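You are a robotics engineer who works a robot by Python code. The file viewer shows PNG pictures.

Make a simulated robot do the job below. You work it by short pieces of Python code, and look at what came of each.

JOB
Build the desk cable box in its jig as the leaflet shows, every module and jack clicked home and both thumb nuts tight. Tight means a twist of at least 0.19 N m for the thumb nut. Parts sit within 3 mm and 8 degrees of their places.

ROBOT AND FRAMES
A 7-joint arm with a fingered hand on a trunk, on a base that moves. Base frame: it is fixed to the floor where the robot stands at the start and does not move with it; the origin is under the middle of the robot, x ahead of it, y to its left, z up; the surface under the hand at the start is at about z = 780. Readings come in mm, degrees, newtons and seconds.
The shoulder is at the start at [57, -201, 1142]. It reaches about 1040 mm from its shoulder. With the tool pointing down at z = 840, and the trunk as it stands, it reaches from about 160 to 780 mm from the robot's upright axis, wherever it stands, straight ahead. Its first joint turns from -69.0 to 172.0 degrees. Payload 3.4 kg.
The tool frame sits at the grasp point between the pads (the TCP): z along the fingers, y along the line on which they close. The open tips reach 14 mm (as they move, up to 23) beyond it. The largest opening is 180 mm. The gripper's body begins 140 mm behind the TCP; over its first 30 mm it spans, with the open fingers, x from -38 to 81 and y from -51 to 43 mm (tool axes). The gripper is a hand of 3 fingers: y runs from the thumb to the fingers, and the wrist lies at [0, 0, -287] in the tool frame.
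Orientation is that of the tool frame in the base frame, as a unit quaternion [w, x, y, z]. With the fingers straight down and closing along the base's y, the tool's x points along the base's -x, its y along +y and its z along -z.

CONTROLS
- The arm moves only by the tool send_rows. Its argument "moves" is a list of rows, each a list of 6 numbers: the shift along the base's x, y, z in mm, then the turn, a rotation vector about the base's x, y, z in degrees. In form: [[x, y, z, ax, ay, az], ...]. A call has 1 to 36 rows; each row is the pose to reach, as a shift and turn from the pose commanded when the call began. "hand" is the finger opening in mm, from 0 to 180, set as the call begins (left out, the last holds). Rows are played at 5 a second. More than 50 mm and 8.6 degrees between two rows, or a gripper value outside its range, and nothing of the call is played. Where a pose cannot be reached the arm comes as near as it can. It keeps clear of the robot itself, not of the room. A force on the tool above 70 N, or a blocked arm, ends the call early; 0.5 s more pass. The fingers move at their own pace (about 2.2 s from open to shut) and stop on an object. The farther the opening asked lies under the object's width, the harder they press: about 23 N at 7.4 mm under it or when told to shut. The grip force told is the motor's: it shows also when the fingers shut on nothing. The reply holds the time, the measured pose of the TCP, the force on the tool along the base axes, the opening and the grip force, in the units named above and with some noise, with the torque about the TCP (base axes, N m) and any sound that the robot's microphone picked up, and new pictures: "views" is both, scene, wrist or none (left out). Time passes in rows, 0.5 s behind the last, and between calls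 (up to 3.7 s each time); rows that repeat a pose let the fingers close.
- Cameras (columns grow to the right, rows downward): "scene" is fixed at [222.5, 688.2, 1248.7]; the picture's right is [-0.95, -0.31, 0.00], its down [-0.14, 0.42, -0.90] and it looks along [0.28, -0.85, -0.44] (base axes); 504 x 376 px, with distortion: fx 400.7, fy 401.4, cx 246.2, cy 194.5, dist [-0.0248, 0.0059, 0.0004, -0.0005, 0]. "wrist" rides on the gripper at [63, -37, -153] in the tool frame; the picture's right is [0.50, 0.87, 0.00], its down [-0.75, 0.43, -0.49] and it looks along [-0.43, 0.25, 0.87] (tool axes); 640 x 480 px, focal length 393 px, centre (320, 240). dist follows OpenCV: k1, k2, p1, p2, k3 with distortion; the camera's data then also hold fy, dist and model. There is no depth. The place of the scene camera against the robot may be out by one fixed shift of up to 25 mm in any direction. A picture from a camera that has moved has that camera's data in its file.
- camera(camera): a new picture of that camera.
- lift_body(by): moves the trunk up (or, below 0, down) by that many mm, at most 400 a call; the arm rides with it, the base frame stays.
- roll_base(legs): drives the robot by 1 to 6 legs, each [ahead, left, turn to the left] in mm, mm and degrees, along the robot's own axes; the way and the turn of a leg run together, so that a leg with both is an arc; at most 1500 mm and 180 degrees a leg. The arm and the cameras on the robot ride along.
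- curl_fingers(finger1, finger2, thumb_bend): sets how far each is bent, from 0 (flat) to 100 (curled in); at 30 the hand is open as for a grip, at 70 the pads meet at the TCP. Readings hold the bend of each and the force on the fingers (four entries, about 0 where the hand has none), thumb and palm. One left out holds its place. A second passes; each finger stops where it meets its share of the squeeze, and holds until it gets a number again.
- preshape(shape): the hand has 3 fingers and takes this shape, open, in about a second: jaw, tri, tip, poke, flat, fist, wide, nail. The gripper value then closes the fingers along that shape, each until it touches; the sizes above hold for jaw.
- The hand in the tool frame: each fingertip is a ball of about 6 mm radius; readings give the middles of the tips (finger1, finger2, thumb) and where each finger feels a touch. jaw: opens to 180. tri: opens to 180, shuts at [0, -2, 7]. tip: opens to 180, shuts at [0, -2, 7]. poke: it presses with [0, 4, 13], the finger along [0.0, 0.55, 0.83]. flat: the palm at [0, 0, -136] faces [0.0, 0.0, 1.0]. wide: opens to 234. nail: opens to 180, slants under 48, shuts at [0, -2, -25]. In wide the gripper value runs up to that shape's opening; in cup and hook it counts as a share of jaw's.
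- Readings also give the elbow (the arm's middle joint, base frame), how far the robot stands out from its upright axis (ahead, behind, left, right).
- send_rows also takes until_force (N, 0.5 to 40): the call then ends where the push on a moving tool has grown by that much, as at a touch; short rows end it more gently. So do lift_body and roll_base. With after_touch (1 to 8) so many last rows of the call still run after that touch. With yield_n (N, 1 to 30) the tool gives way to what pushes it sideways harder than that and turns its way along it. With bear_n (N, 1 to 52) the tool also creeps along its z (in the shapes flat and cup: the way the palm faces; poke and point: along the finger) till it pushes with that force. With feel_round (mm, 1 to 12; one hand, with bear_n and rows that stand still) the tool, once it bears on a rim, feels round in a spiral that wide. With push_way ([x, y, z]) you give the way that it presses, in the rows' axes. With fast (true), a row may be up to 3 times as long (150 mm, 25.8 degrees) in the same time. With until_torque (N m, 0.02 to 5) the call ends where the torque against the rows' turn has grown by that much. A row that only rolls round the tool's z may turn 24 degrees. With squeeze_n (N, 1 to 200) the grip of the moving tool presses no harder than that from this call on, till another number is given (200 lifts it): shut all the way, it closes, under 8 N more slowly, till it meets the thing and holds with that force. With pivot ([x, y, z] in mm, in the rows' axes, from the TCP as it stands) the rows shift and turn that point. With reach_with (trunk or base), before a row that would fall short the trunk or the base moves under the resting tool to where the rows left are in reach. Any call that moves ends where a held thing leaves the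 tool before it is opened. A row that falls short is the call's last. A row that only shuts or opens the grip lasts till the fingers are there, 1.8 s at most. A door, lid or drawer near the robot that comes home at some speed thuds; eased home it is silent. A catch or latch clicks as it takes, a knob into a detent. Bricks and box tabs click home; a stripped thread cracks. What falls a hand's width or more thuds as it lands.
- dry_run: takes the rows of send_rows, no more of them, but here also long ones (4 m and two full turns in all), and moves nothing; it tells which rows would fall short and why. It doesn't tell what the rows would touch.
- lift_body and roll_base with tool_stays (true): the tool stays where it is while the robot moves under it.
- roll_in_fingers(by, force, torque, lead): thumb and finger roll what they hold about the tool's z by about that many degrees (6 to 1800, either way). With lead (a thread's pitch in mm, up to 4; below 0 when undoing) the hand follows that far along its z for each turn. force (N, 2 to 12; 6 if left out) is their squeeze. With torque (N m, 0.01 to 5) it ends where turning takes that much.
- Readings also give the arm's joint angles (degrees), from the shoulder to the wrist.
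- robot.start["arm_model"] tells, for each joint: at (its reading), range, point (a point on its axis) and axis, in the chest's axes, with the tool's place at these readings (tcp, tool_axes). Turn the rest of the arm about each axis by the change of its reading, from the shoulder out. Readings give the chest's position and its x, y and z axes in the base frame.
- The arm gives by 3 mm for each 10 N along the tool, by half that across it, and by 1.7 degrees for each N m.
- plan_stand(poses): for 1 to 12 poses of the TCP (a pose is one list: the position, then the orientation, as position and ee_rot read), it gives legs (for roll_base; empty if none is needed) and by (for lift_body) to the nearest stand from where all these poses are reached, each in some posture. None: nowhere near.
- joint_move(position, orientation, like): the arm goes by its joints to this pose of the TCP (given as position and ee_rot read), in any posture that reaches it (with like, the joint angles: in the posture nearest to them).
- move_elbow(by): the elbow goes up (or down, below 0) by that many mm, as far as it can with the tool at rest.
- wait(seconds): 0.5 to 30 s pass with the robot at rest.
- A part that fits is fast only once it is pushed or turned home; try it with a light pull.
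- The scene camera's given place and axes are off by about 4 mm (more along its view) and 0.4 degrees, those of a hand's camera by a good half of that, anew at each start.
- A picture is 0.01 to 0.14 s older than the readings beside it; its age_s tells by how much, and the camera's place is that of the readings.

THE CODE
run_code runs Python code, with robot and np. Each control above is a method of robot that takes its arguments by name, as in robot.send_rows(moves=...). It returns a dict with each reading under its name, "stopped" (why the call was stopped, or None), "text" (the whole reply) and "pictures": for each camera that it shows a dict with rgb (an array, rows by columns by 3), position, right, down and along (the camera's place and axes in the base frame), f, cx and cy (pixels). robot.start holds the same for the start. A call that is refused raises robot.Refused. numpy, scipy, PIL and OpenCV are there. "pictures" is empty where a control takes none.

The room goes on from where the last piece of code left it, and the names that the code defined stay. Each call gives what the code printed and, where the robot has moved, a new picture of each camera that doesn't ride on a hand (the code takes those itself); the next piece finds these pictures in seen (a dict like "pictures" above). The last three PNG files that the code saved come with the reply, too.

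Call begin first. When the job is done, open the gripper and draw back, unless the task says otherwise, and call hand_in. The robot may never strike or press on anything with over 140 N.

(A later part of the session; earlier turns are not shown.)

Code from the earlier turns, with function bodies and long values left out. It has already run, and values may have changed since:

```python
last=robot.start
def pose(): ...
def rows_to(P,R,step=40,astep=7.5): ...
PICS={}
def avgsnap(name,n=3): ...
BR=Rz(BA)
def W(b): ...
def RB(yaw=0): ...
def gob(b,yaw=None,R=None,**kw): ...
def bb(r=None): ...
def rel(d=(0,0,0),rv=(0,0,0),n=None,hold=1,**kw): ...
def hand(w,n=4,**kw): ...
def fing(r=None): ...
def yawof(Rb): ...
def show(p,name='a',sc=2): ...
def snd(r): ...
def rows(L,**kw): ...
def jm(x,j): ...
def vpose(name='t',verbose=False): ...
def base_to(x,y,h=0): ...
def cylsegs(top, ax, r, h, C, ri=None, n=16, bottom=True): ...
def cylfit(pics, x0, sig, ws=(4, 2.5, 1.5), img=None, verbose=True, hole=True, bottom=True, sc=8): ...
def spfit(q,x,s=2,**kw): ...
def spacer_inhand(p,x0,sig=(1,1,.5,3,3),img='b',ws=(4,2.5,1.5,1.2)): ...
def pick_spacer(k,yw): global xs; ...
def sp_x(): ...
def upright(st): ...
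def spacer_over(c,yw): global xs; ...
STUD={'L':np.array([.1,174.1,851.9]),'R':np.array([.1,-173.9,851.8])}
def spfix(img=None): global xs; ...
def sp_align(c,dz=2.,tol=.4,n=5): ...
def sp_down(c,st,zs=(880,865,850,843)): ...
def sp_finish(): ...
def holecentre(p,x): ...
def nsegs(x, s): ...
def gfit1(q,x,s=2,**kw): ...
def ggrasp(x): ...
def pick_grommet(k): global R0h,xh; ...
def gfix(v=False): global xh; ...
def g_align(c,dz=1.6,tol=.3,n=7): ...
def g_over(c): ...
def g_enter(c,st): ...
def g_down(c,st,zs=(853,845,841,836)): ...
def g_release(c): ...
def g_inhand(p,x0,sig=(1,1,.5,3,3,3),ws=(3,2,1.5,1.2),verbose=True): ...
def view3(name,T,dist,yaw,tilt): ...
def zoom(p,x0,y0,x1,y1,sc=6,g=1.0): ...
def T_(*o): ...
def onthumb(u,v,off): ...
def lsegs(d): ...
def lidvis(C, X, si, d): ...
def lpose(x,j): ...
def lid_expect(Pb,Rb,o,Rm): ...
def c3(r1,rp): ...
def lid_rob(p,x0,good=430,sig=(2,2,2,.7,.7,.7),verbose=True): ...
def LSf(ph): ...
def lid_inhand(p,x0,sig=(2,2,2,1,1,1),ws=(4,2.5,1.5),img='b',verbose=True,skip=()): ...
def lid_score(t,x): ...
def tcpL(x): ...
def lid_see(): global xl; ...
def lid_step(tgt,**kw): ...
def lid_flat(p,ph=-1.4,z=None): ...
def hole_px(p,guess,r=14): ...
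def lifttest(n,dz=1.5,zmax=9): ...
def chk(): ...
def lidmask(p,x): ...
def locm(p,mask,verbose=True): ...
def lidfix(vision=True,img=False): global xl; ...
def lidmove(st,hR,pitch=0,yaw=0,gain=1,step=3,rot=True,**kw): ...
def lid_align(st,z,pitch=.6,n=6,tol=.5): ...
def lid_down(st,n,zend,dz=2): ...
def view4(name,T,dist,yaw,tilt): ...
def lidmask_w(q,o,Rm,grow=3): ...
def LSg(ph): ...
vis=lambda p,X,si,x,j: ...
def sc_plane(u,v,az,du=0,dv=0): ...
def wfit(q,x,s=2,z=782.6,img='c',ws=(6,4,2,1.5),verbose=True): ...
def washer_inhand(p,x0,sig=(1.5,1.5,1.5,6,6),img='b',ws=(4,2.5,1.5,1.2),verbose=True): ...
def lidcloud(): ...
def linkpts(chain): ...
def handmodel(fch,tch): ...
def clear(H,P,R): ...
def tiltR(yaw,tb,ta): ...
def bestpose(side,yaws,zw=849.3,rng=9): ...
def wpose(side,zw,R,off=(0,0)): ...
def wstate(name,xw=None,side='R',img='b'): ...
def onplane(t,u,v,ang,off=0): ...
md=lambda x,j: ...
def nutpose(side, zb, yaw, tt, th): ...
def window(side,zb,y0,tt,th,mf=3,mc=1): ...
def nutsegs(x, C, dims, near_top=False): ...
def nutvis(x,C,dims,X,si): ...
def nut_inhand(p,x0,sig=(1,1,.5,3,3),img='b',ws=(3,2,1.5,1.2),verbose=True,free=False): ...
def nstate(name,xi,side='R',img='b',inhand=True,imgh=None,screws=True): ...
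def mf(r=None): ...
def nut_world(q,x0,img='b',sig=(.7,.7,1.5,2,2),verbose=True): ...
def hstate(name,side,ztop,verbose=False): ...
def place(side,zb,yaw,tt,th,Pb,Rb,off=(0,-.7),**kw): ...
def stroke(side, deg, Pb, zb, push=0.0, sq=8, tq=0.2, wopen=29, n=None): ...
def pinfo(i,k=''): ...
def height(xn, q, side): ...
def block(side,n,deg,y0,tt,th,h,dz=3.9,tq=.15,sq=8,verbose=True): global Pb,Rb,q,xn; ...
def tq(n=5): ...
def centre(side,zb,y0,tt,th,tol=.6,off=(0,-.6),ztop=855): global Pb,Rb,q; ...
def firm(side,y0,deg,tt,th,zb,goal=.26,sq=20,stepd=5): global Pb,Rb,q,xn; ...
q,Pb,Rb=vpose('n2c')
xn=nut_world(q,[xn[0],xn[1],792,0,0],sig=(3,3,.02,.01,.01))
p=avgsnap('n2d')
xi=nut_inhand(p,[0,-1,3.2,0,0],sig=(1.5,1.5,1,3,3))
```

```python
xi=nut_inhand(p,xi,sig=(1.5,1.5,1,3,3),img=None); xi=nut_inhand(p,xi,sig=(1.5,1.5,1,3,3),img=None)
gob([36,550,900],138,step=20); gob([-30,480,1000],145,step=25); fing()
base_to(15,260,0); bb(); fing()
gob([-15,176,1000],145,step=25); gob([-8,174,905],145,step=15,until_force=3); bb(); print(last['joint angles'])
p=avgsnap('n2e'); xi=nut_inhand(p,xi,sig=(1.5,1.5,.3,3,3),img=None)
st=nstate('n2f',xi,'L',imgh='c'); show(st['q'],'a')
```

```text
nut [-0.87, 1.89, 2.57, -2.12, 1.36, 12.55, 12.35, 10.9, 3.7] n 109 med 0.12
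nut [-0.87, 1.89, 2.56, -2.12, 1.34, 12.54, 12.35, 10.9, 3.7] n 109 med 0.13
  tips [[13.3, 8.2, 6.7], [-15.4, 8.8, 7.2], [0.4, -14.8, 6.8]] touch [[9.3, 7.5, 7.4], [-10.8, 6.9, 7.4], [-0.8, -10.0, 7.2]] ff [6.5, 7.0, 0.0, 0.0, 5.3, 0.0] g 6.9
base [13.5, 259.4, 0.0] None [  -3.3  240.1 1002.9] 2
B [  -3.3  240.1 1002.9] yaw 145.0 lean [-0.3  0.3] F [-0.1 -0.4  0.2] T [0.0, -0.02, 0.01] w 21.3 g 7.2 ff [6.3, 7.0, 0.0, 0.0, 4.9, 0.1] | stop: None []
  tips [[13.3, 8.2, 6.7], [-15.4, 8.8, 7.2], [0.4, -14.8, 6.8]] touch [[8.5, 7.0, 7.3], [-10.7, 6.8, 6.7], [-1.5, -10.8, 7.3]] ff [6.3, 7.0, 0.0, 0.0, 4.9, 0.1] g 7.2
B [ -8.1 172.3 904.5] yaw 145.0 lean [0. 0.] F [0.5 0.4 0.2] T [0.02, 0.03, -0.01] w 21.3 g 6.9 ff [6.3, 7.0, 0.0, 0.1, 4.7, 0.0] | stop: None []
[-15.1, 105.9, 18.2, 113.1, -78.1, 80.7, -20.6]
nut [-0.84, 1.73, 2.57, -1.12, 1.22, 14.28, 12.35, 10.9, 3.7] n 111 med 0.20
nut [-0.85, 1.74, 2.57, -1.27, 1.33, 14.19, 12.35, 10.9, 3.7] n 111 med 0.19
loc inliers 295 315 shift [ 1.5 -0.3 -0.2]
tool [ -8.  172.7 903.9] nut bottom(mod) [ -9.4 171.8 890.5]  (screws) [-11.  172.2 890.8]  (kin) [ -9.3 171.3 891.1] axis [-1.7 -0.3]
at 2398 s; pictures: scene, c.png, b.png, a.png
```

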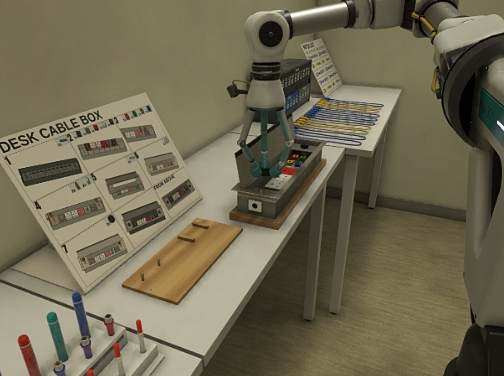

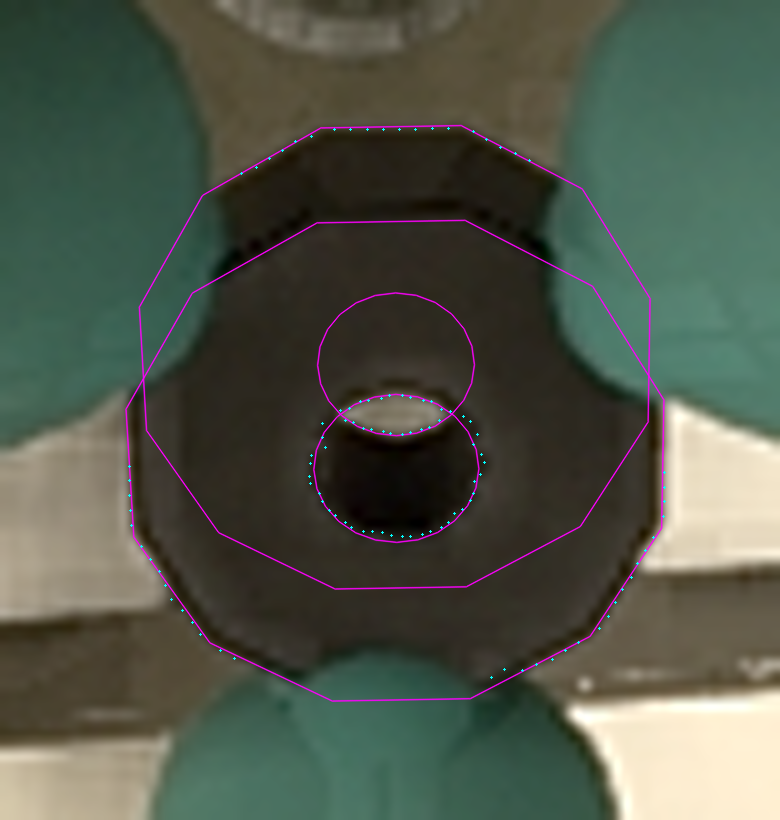

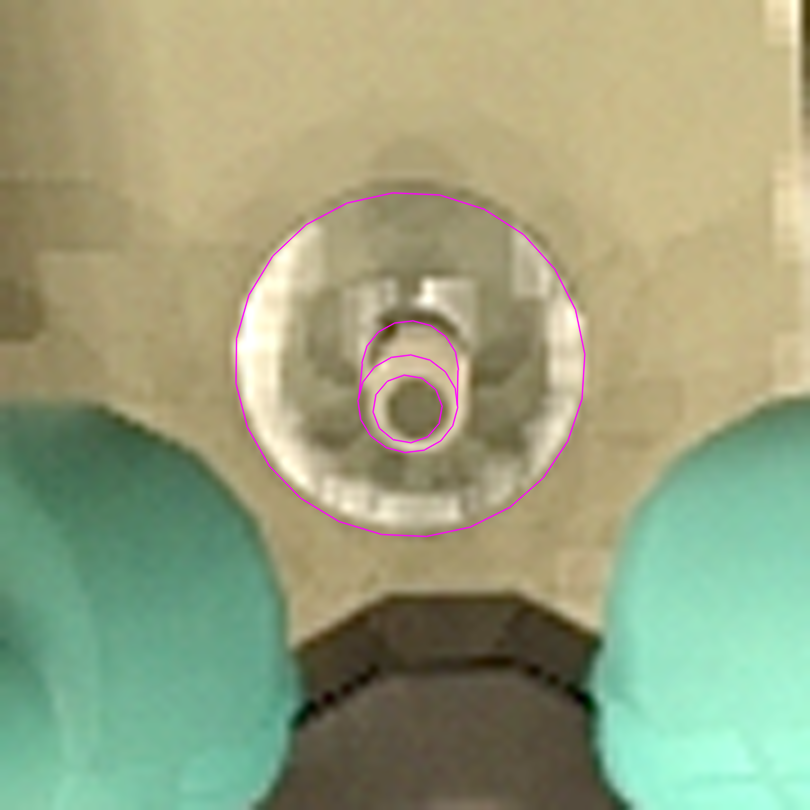

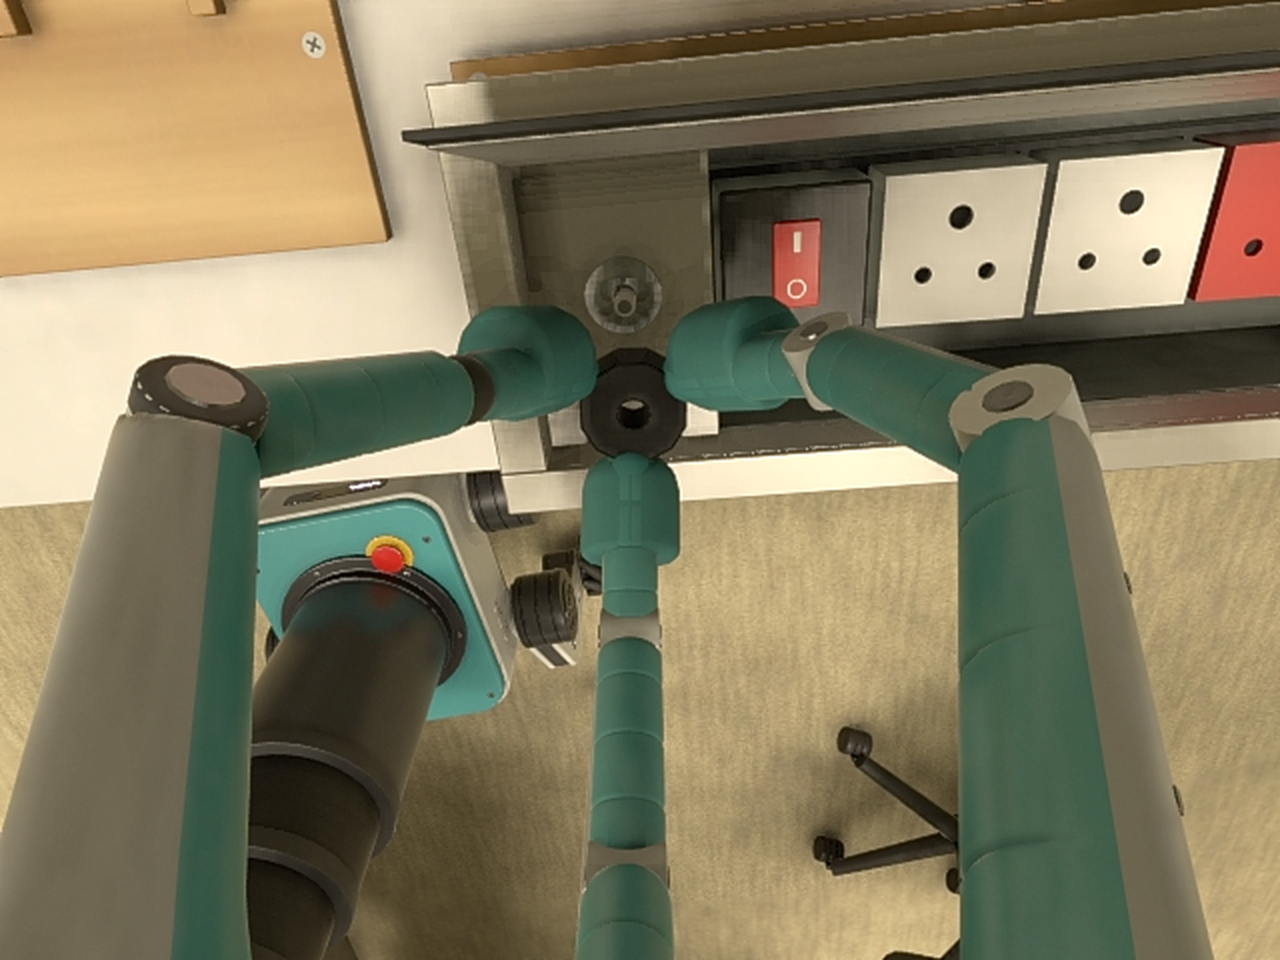

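```python
rel(np.array([-2,173.7,870])-st['bot'],[0,0,2],n=6,hold=3,until_force=2.5); bb()
st=nstate('n2g',st['xi'],'L',img='a')
rel(np.array([0.1,173.7,856])-st['bot'],n=5,hold=3,until_force=2.5); bb()
st=nstate('n2h',st['xi'],'L',imgh='c',img=None); show(st['q'],'b')
```

```text
B [ -0.5 176.  884.1] yaw 147.0 lean [ 0.2 -0.1] F [ 1.7 -0.2  0.5] T [0.01, -0.02, 0.03] w 21.3 g 7.2 ff [6.3, 7.2, 0.0, 0.0, 4.8, 0.0] | stop: None []
nut [-0.79, 1.63, 2.57, -1.79, 1.12, 12.08, 12.35, 10.9, 3.69] n 109 med 0.17
loc inliers 189 203 shift [-0.7  0.9  0. ]
tool [ -0.2 174.4 884.4] nut bottom(mod) [ -1.3 173.5 871. ]  (screws) [ -0.5 173.  870.9]  (kin) [ -1.6 175.1 870.7] axis [-2.3 -0. ]
B [  1.4 175.1 871.2] yaw 147.0 lean [ 0.3 -0.1] F [-0.3 -0.3 -0.5] T [0.01, -0.02, 0.02] w 22.3 g 7.1 ff [6.1, 7.3, 0.0, 0.1, 5.5, 0.0] | stop: None []
nut [-0.63, 1.69, 2.67, -2.67, -1.57, 13.98, 12.34, 10.9, 3.71] n 109 med 0.31
loc inliers 120 141 shift [-1.2 -0.3 -0.9]
tool [  1.3 174.9 869.3] nut bottom(mod) [  0.2 173.3 855.7]  (screws) [  1.3 173.8 856.7]  (kin) [  0.2 173.5 857.6] axis [-1.6  2.7]
at 2403 s; pictures: scene, a.png, c.png, b.png
```

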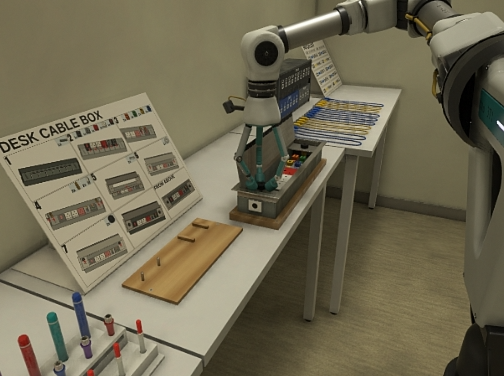

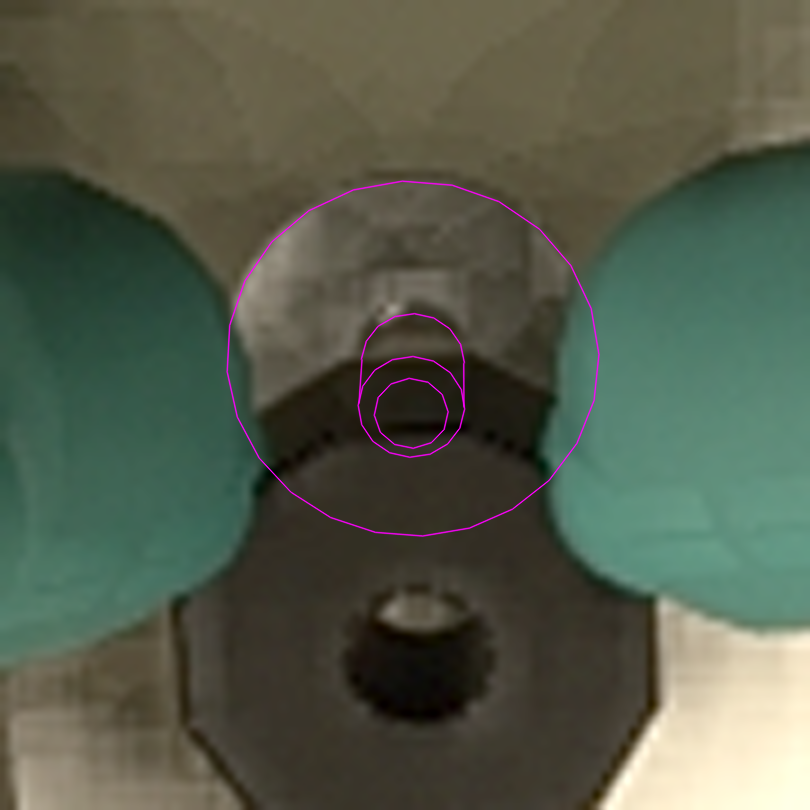

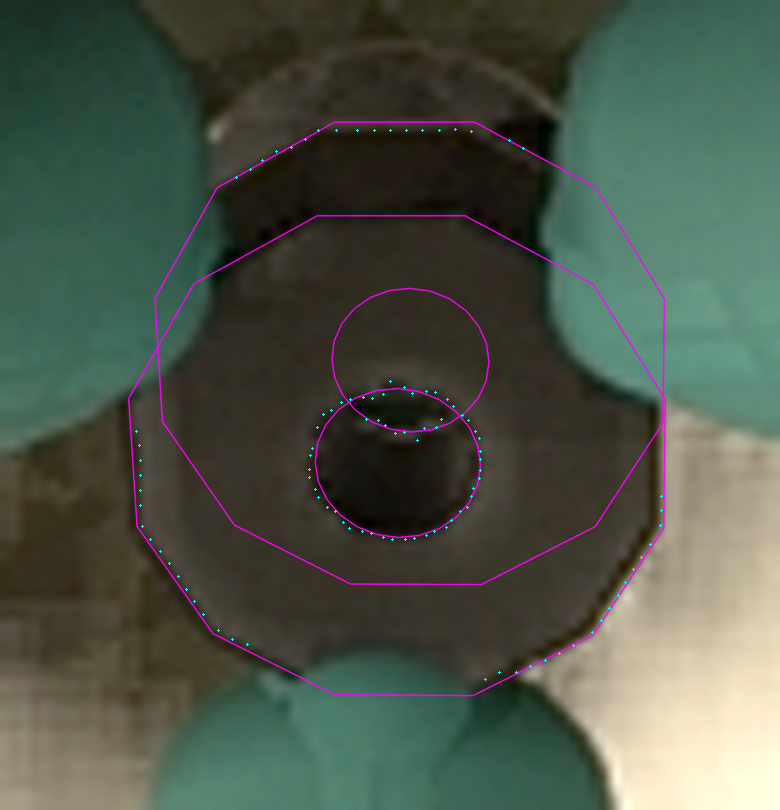

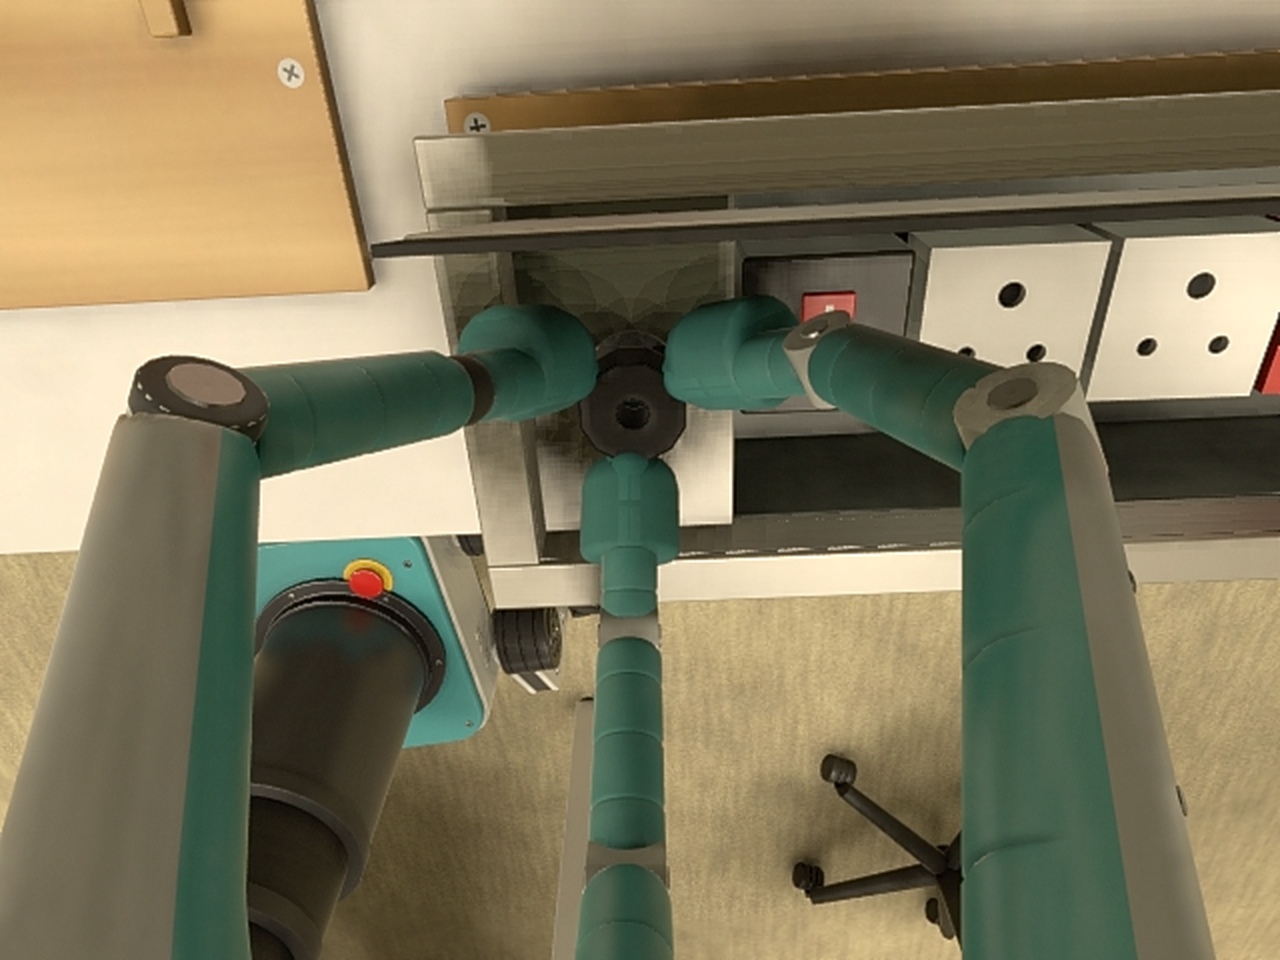

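```python
r=rel([0,0,-9],n=9,hold=2,until_force=2.5); bb(); print(mf())
r=rows([[0,0,0]]*8,bear_n=3); bb(); fing(); print(snd(r),mf())
st=nstate('n2i',np.r_[st['xi'][:3],-1.3,1.2,14],'L',imgh='c',img=None); print(mf())
```

```text
B [  0.6 174.  861.9] yaw 147.0 lean [0.2 0.1] F [ 1.9  1.5 -0.8] T [-0.02, -0.0, 0.0] w 21.6 g 7.0 ff [5.3, 6.7, 0.0, 0.0, 6.3, 0.0] | stop: stopped in row 10: the force on the tool changed by as much as was asked; the commanded pose now lies on the row's line, as far along as the tool got []
[ 1.9  1.5 -0.8]
B [  1.3 174.3 859.7] yaw 147.0 lean [0.4 0. ] F [1.4 1.6 2.4] T [0.02, -0.01, 0.02] w 21.6 g 6.7 ff [5.6, 7.2, 0.1, 0.0, 6.4, 0.0] | stop: None []
  tips [[13.9, 7.5, 7.1], [-14.8, 7.6, 5.8], [0.4, -14.8, 6.8]] touch [[9.5, 6.3, 6.1], [-10.9, 6.9, 5.4], [-1.3, -11.5, 7.0]] ff [5.6, 7.2, 0.1, 0.0, 6.4, 0.0] g 6.7
[] [0.9 1.4 2.6]
nut [-0.46, 1.48, 2.61, -3.27, 2.07, 14.72, 12.35, 10.9, 3.71] n 103 med 0.25
loc inliers 106 117 shift [-0.2  0.3 -0.6]
tool [  0.7 174.3 860.5] nut bottom(mod) [  0.3 173.3 846.9]  (screws) [  0.5 173.4 847.5]  (kin) [  0.9 173.3 846.1] axis [-4.1 -0. ]
[0.9 1.3 3.2]
at 2408 s; pictures: scene, c.png
```

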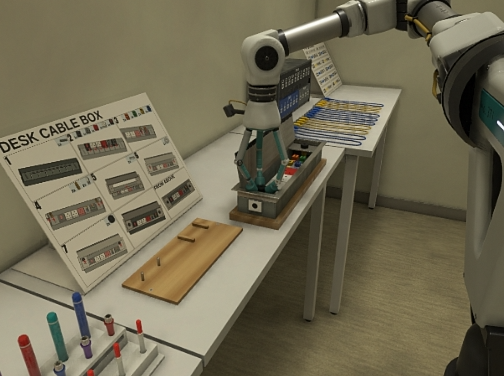

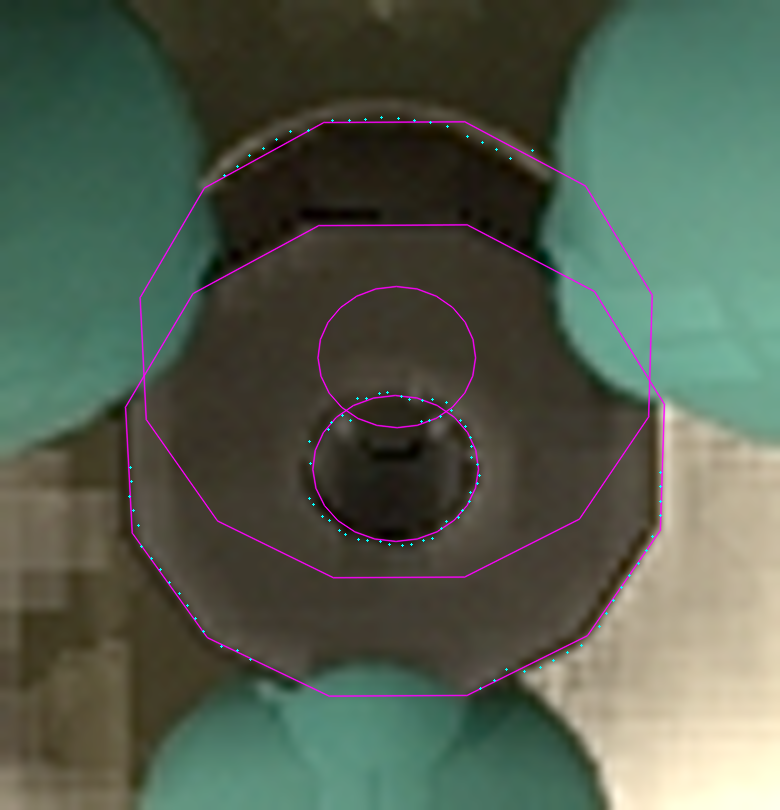

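```python
piv=np.array([STUD['L'][0],STUD['L'][1],853])-st['Pb']
r=rows([[.15,.2,0,0,0,-2.8*i] for i in (0,1,2,3,4,4,4)],bear_n=3,pivot=list(BR@piv)); bb(); fing(); print(snd(r),mf())
rel([0,0,1],n=1,hold=1); hand(29,4); bb(); fing()
rel([0,0,2],[0,0,8],n=3,hold=2,until_force=3); bb()
centre('L',856,154,3,60,ztop=859); xn=nut_world(q,[.1,174.1,858.8,0,0]); h=height(xn,q,'L'); print(h)
```

```text
B [  1.1 174.4 859.5] yaw 136.0 lean [0.1 0.1] F [0.7 0.5 3.8] T [0.0, -0.03, 0.1] w 21.5 g 7.2 ff [6.3, 6.7, 0.0, 0.0, 5.5, 0.0] | stop: None []
  tips [[14.2, 7.0, 7.6], [-13.7, 9.2, 5.9], [0.4, -14.8, 6.8]] touch [[10.1, 6.0, 6.8], [-10.0, 7.4, 4.8], [-1.2, -11.0, 6.9]] ff [6.3, 6.7, 0.0, 0.0, 5.5, 0.0] g 7.2
[] [ 0.5 -0.1  2.8]
B [ -0.3 174.8 861. ] yaw 136.0 lean [0.  0.1] F [ 0.1 -0.1 -0.2] T [0.02, 0.01, -0.03] w 29.6 g 0.0 ff [0.1, 0.1, 0.0, 0.1, 0.1, 0.1] | stop: None []
  tips [[18.2, 9.8, 6.9], [-17.7, 9.6, 7.1], [0.3, -19.9, 7.1]] touch None ff [0.1, 0.1, 0.0, 0.1, 0.1, 0.1] g 0.0
B [  0.6 175.3 863.8] yaw 143.8 lean [ 0.2 -0.2] F [ 1.2 -0.9  0.9] T [0.06, -0.03, -0.02] w 28.6 g 0.1 ff [0.0, 0.0, 0.0, 0.0, 1.8, 0.1] | stop: None []
centred 2 [ -0.  173.1 863. ] err [-0.4  0.3 -0. ] yaw 154.1 ff 4.1
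nut world [0.8, 173.52, 860.46, -4.12, 3.31, 6.24] n 91 med 0.24
858.6362169742474
at 2418 s; pictures: scene, b.png
```

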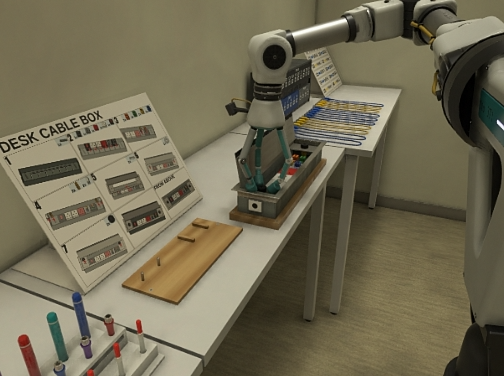

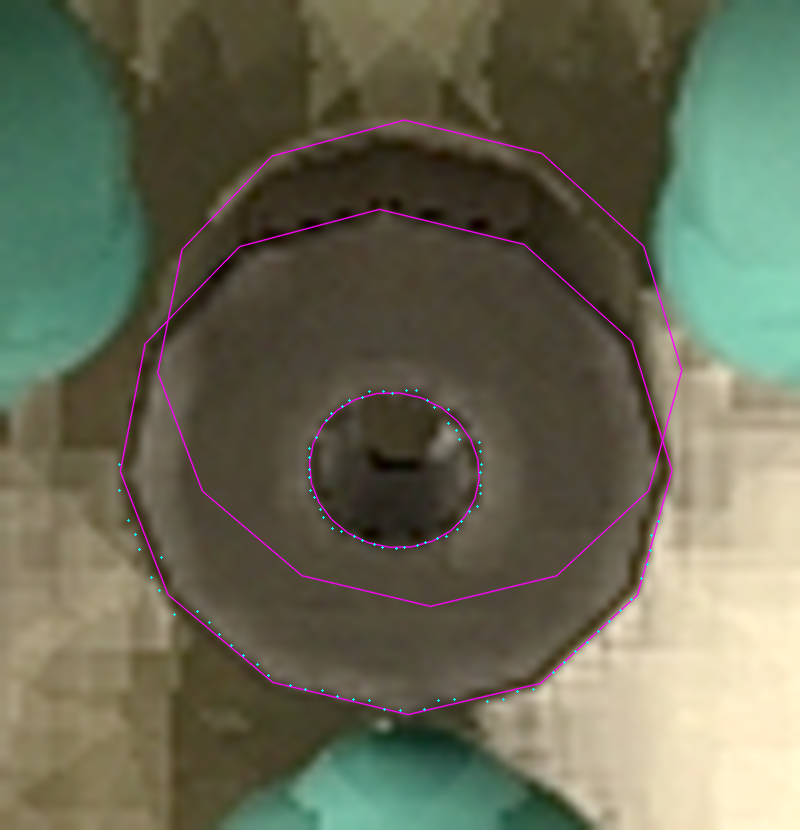

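```python
bb(); fing()
for t in last.get('touch') or []:
    if t: print('touch at',Pb+Rb@np.array(t))
piv=np.array([STUD['L'][0],STUD['L'][1],856])-Pb
for k in range(7):
    rows([[0,0,0,0,0,-3]]*2,pivot=list(BR@piv)); print('yaw %.1f'%yawof(BR.T@pose()[1]),last['finger forces'],last.get('touch'),np.array(last['force'])@BR)
q,Pb,Rb=hstate('nb','L',859); print(Pb); show(q,'a')
```

```text
B [ -1.9 173.6 863. ] yaw 153.9 lean [2.6 1.5] F [ 1.5 -4.   1.5] T [0.0, -0.02, -0.08] w 29.3 g 0.0 ff [0.0, 0.1, 0.0, 0.0, 4.1, 0.0] | stop: None []
  tips [[18.2, 9.8, 6.9], [-17.7, 9.6, 7.1], [-0.1, -20.1, 7.4]] touch [None, None, [-3.7, -29.6, 5.6]] ff [0.0, 0.1, 0.0, 0.0, 4.1, 0.0] g 0.0
touch at [  9.8 201.4 858.6]
yaw 151.1 [0.1, 0.1, 0.0, 0.0, 3.4, 0.1] [None, None, [-4.5, -28.2, 7.1]] [-1.3 -3.6  1.7]
yaw 148.1 [0.0, 0.0, 0.0, 0.1, 3.1, 0.0] [None, None, [-3.2, -29.2, 7.2]] [-0.5 -3.1  2.7]
yaw 145.0 [0.0, 0.0, 0.0, 0.0, 2.5, 0.0] [None, None, [-4.3, -29.8, 7.6]] [-0.3 -1.8  1.1]
yaw 142.0 [0.0, 0.1, 0.0, 0.1, 1.5, 0.0] [None, None, [-4.1, -30.2, 6.9]] [-0.4 -1.2  0.6]
yaw 139.0 [0.0, 0.1, 0.0, 0.0, 0.0, 0.1] None [ 0.7  0.1 -0.2]
yaw 135.9 [0.1, 0.1, 0.0, 0.0, 0.0, 0.1] None [-0.3 -0.2 -0.4]
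yaw 133.0 [0.2, 0.0, 0.0, 0.0, 0.0, 0.1] None [ 0.1  0.4 -0.6]
[ -0.8 173.4 861.9]
at 2424 s; pictures: scene, a.png
```

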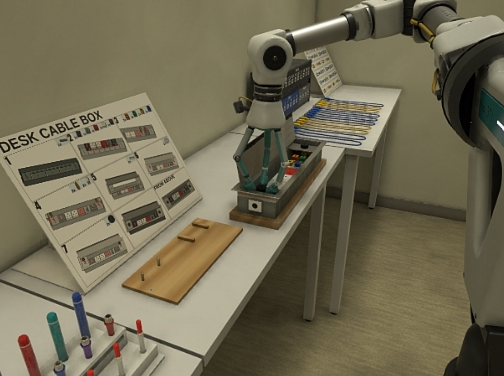

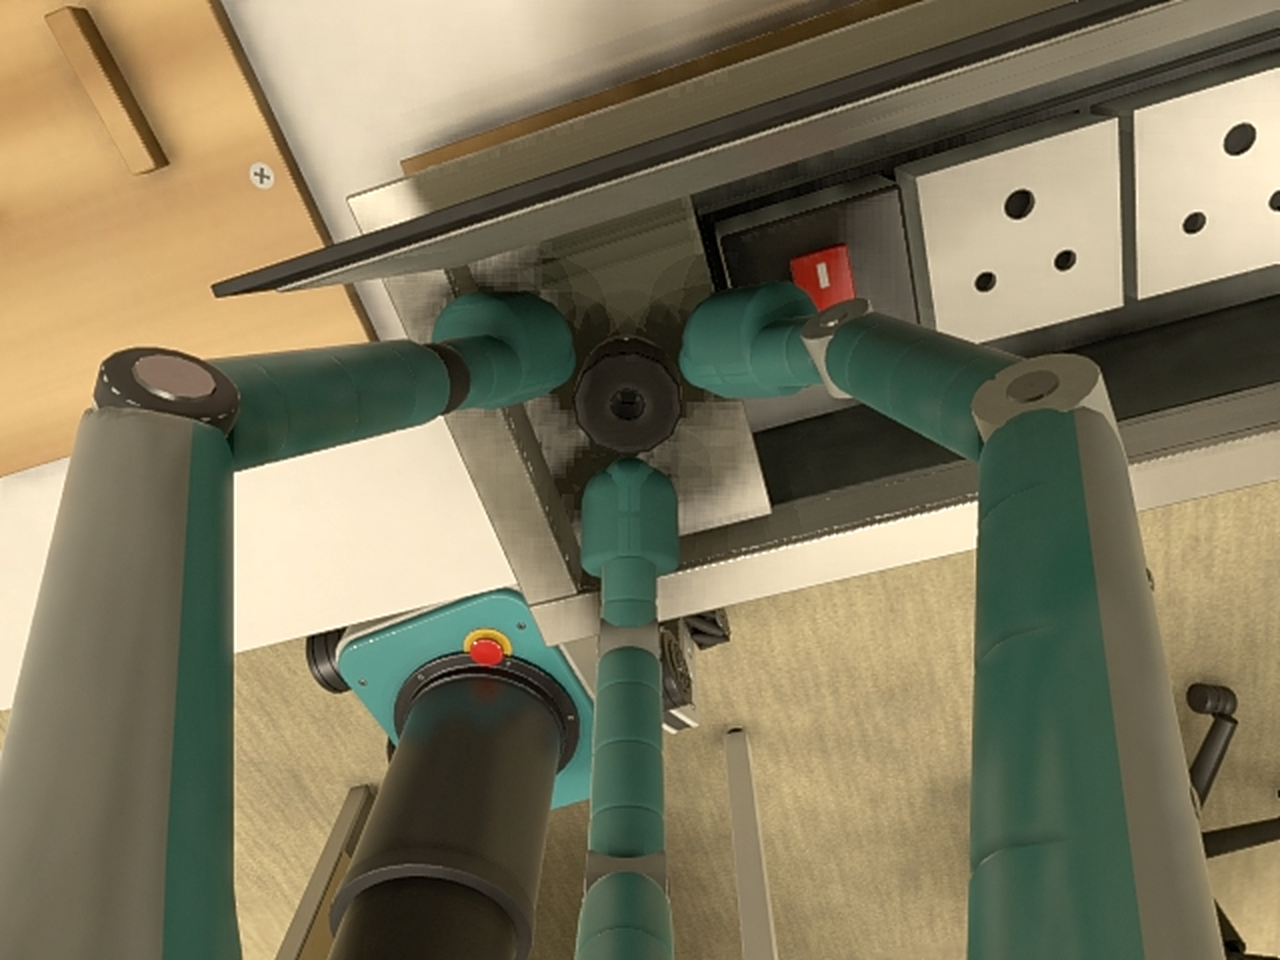

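```python
def mk(r0,dr):
    f=[(r0,7,5.5),(r0+5.5,2.5,8.8),(42+dr,-22,7),(58+dr*.7,-71,9.5),(33,-140,11)]
    t=[(r0,7,5.5),(r0+4.8,2.5,8.8),(36+dr,-25,7),(62+dr*.6,-72,9.5),(33,-140,11)]
    return handmodel(f,t)
HT=mk(16.7,0); HTO=mk(20,3)
# check against what was felt
for y in (154,148,142,139,133):
    P,R=nutpose('L',856,y,3,60); print('L',y,clear(HTO,P+[0,-.8,0],R).min(0).round(1))
for y in (20,26,50):
    P,R=nutpose('R',850.7,y,8,125); print('R',y,clear(HTO,P+[-.5,.5,0],R).min(0).round(1))
def window(side,zb,y0,tt,th,mf=3,mc=1,dy=1):
    ok=[]
    for y in range(y0-25,y0+26,dy):
        P,R=nutpose(side,zb,y,tt,th); P=P-R@np.array([0,-.6,0]); c=np.minimum(clear(HT,P,R),clear(HTO,P,R)).min(0)
        ok.append((y,c[0]>mc and c[1]>mf and c[2]>-.5))
    best=(0,0,0); s=None
    for y,o in ok+[(999,False)]:
        if o: s=y if s is None else s; e=y
        elif s is not None: best=max(best,(e-s,s,e)); s=None
    return best
for zb,tt in ((856,3),(855.7,5),(854.5,8),(852,8),(851,8),(850.7,10),(850.5,5)):
    print(zb,tt,sorted(((window('L',zb,138,tt,th,mf=1.5,mc=-.7),th) for th in range(15,130,15)),reverse=True)[:3])
```

```text
L 154 [-2.2  6.2  7.6]
L 148 [-1.  11.8  7.6]
L 142 [ 0.4 11.4  7.6]
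L 139 [1.2 9.1 7.6]
L 133 [2.9 4.2 7.6]
R 20 [-2.3  6.7  0.7]
R 26 [-1.4 12.   0.7]
R 50 [2.6 5.1 0.8]
856 3 [((15, 131, 146), 90), ((15, 130, 145), 75), ((15, 130, 145), 60)]
855.7 5 [((18, 129, 147), 75), ((18, 128, 146), 60), ((18, 127, 145), 45)]
854.5 8 [((22, 123, 145), 45), ((21, 127, 148), 75), ((21, 125, 146), 60)]
852 8 [((18, 125, 143), 60), ((17, 128, 145), 75), ((17, 124, 141), 45)]
851 8 [((17, 125, 142), 60), ((16, 124, 140), 45), ((15, 128, 143), 75)]
850.7 10 [((20, 123, 143), 60), ((20, 121, 141), 45), ((19, 126, 145), 75)]
850.5 5 [((12, 128, 140), 60), ((11, 130, 141), 75), ((11, 127, 138), 45)]
at 2424 s; pictures: none, as the robot has not moved
```

```python
centre('L',855.6,145,4,60,ztop=859); xn=nut_world(q,[.1,174.1,858.8,0,0],sig=(.7,.7,1.5,.5,.5),img=None); h=height(xn,q,'L'); print(h)
for blk in range(2):
    for k in range(7):
        i=stroke('L',16,Pb,855.6,push=1.0,tq=.15,wopen=28.5); pinfo(i,k)
        if i['stop'] or i['snd'] or i['ffo']>3.5: break
    q,Pb,Rb=hstate('nb','L',859); print(Pb,yawof(Rb)); xn=nut_world(q,[.1,174.1,858.5,0,0],sig=(.7,.7,1.5,.5,.5)); h=height(xn,q,'L'); print('h',h)
    if i['stop'] or i['snd'] or i['ffo']>3.5: break
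```

```text
centred 1 [ -0.3 173.4 863.1] err [-0.4 -0.  -0.5] yaw 144.9 ff 0.2
nut world [-0.66, 173.29, 856.75, -0.24, 0.57, 6.57] n 91 med 0.28
858.2567125758904
0 turn 15.8 Tz -0.01 F [0.7 0.4 1.4] w 23.0 ff [5.  4.7 5.3] | open F [ 0.4 -1.2  0.7] 0.1   
1 turn 16.1 Tz -0.01 F [-1.   0.6  0.2] w 19.1 ff [7.8 8.3 8.1] | open F [-0.8 -0.1  0.1] 0.1   
2 turn 16.0 Tz 0.03 F [ 2.   0.3 -0.2] w 20.2 ff [8.4 7.  7.9] | open F [ 1.   0.1 -0.1] 0.1   
3 turn 15.7 Tz 0.03 F [1.7 1.2 1.9] w 19.0 ff [6.4 5.7 8.1] | open F [0.  0.  0.2] 0.2   
4 turn 16.3 Tz 0.01 F [2. 1. 2.] w 19.4 ff [8.  6.2 8.4] | open F [-0.6  0.3  0.3] 0.0   
5 turn 15.8 Tz 0.02 F [0.3 0.9 0.2] w 19.7 ff [4.9 5.1 5.9] | open F [ 0.2  0.5 -0.4] 0.1   
6 turn 15.9 Tz 0.01 F [ 1.3 -1.3  1.2] w 19.9 ff [6.1 4.7 5.2] | open F [-0.2 -0.3  0. ] 0.1   
[ -0.8 174.2 863.3] 144.90235082863393
nut world [0.74, 173.35, 860.37, -0.05, 0.03, 3.58] n 88 med 0.18
h 858.3401771243936
0 turn 15.9 Tz 0.04 F [ 0.9 -0.1  0.7] w 22.2 ff [6.9 6.6 7.1] | open F [ 0.4 -0.1  0.3] 0.1   
1 turn 16.0 Tz 0.02 F [ 1.1  0.9 -1.1] w 21.3 ff [7.3 7.2 8.1] | open F [ 0.4  1.1 -0.3] 0.1   
2 turn 16.1 Tz 0.03 F [ 0.1 -1.8  0.8] w 20.3 ff [7.9 7.3 6.1] | open F [ 0.1  0.1 -0.3] 0.1   
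3 turn 15.4 Tz 0.00 F [0.9 0.7 0.9] w 18.9 ff [8.  7.8 9. ] | open F [0.3 0.  1.1] 0.1   
4 turn 16.0 Tz 0.03 F [0.2 1.6 1.1] w 20.5 ff [8.6 6.5 8.4] | open F [-0.1 -0.9 -0.2] 0.1   
5 turn 16.1 Tz -0.01 F [ 0.5 -0.8  1.9] w 22.0 ff [7.2 6.9 7.6] | open F [-0.6  0.   0.5] 0.0   
6 turn 15.9 Tz 0.00 F [ 0.3 -0.8  0.8] w 22.7 ff [7.9 7.  6.8] | open F [ 0.1  0.6 -0.3] 0.1   
[ -1.1 173.3 862.3] 144.9874149815594
nut world [-0.52, 173.31, 856.7, -0.05, 0.58, 3.29] n 92 med 0.26
h 857.8665655256028
at 2479 s; pictures: scene, b.png
```

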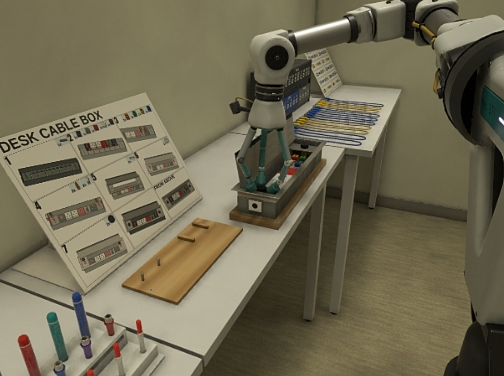

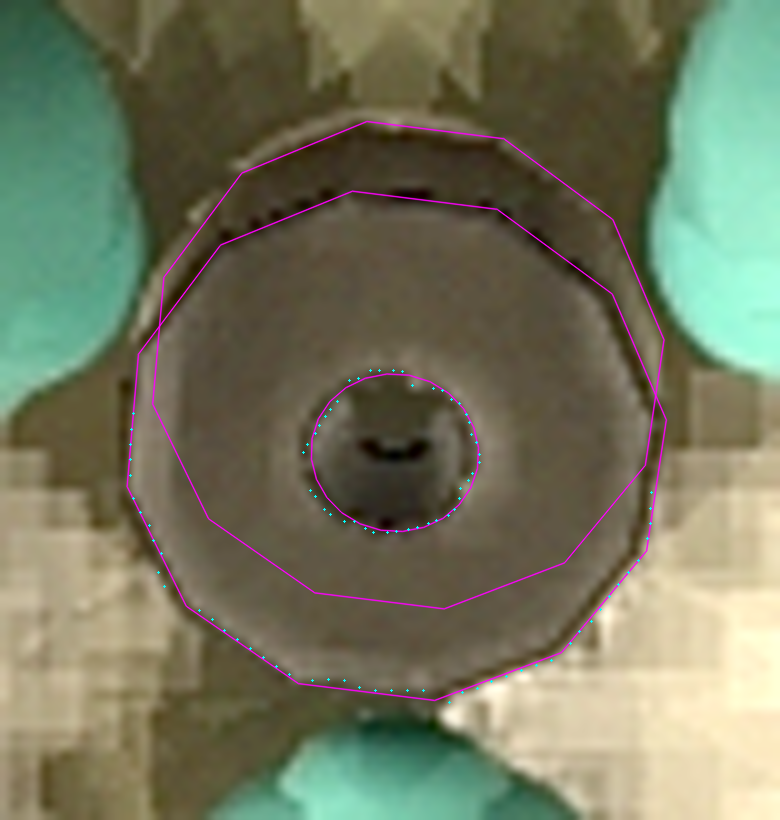

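```python
for k in range(4):
    i=stroke('L',16,Pb,855.6,push=1.0,tq=.15,wopen=28.5); pinfo(i,k)
    q,Pb,Rb=hstate('nb','L',859); xn=nut_world(q,[.1,174.1,858.,0,0],sig=(.7,.7,1.5,.5,.5),verbose=False); h=height(xn,q,'L'); print('phase %.1f h %.2f'%(xn[5],h))
centre('L',853.8,138,4,60,ztop=859); hand(0,4,squeeze_n=8); bb()
r=rows([[0,0,.5],[0,0,1],[0,0,1.5],[0,0,1.5],[0,0,1.5],[0,0,1.5]]); bb(); print('pull',mf())
r=rows([[0,0,-1.5]]*2); hand(29,3); bb()
```

```text
0 turn 15.9 Tz 0.05 F [ 1.6 -0.4 -0.4] w 22.8 ff [8.  5.9 7.8] | open F [-0.1 -1.   0.8] 0.1   
phase 19.7 h 858.13
1 turn 15.7 Tz -0.01 F [ 0.9 -1.2  2.4] w 19.5 ff [7.3 6.6 8. ] | open F [-0.7 -0.6 -0.1] 0.1   
phase 4.7 h 858.20
2 turn 16.0 Tz 0.04 F [ 3.  -0.2  1. ] w 20.4 ff [7.3 5.9 7.5] | open F [-0.   0.3  0. ] 0.1   
phase 22.9 h 858.15
3 turn 15.9 Tz 0.03 F [ 2.7 -0.1  0.5] w 22.5 ff [6.7 5.3 8.4] | open F [0.9 0.5 0.1] 0.1   
phase 8.2 h 857.85
centred 1 [ -0.4 173.4 860.4] err [-0.4  0.1  0.3] yaw 138.0 ff 0.1
B [ -0.9 172.6 860.6] yaw 138.0 lean [3.9 1.4] F [-0.3 -0.1 -0.5] T [-0.03, 0.02, 0.03] w 21.4 g 5.2 ff [4.8, 4.8, 0.0, 0.0, 4.5, 0.0] | stop: None []
B [ -0.2 173.8 860.9] yaw 137.9 lean [3.9 1.4] F [-0.6 -0.8 -2.9] T [0.01, 0.04, -0.05] w 20.9 g 7.9 ff [7.7, 7.0, 0.1, 0.0, 6.0, 0.0] | stop: None []
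pull [ 0.  -0.7 -2.6]
B [ -0.3 174.8 860.6] yaw 137.7 lean [4.  1.5] F [ 0.   0.7 -0.2] T [0.01, 0.01, -0.03] w 27.4 g 0.1 ff [0.1, 0.1, 0.0, 0.1, 0.0, 0.0] | stop: None []
at 2502 s; pictures: scene, b.png
```

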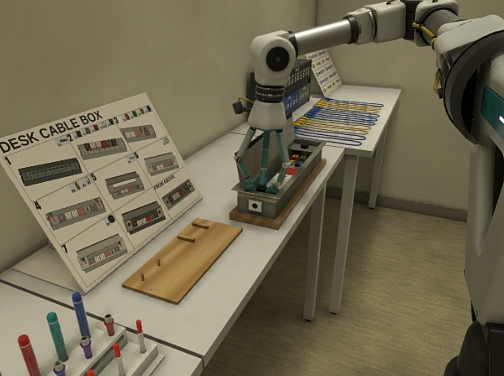

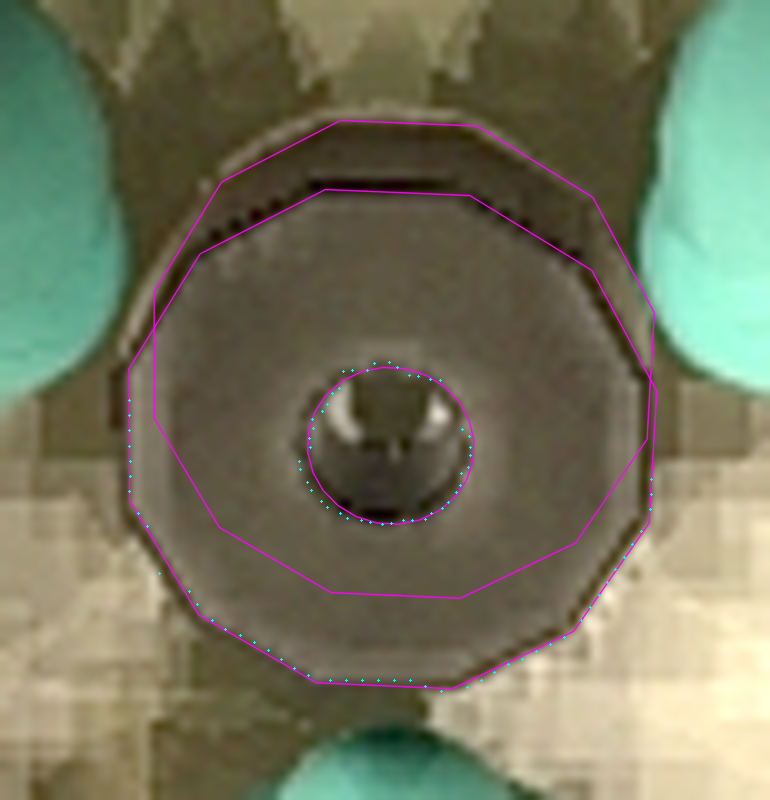

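```python
centre('L',854,138,8,50,ztop=859)
piv=np.array([STUD['L'][0],STUD['L'][1],854])-Pb; tot=0
for k in range(5):
    r=rows([[0,0,0,0,0,-3]]*2,pivot=list(BR@piv)); print('yaw %.1f'%yawof(BR.T@pose()[1]),last['finger forces'],last.get('touch'),np.array(last['force'])@BR)
    if max(last['finger forces'])>.8: break
q,Pb,Rb=hstate('nb','L',859); show(q,'a'); print(Pb,clear(HTO,Pb,Rb).min(0))
centre('L',854,146,8,50,ztop=859); fing()
```

```text
centred 1 [ -1.5 173.4 861.5] err [ 0.3  0.1 -0.6] yaw 138.1 ff 0.0
yaw 134.9 [0.0, 0.0, 0.0, 0.1, 0.0, 0.0] None [-0.8 -0.3  0.1]
yaw 131.9 [0.1, 0.1, 0.0, 0.0, 0.1, 0.0] None [ 0.1 -0.4 -0.5]
yaw 128.9 [0.1, 0.1, 0.0, 0.0, 0.0, 0.0] None [ 0.5  0.4 -0.1]
yaw 125.9 [0.0, 0.1, 0.0, 0.1, 0.0, 0.1] None [0.1 0.2 0.2]
yaw 122.9 [0.1, 0.0, 0.1, 0.0, 0.1, 0.0] None [-0.7  0.1 -0.5]
[ -0.8 173.  861.8] [6.4 0.4 4.8]
centred 1 [ -1.6 173.4 860.6] err [ 0.4 -0.   0.3] yaw 145.7 ff 0.0
  tips [[17.6, 11.0, 7.1], [-18.1, 9.6, 7.0], [0.0, -20.2, 6.6]] touch None ff [0.0, 0.0, 0.0, 0.0, 0.0, 0.0] g 0.1
at 2511 s; pictures: scene, a.png
```

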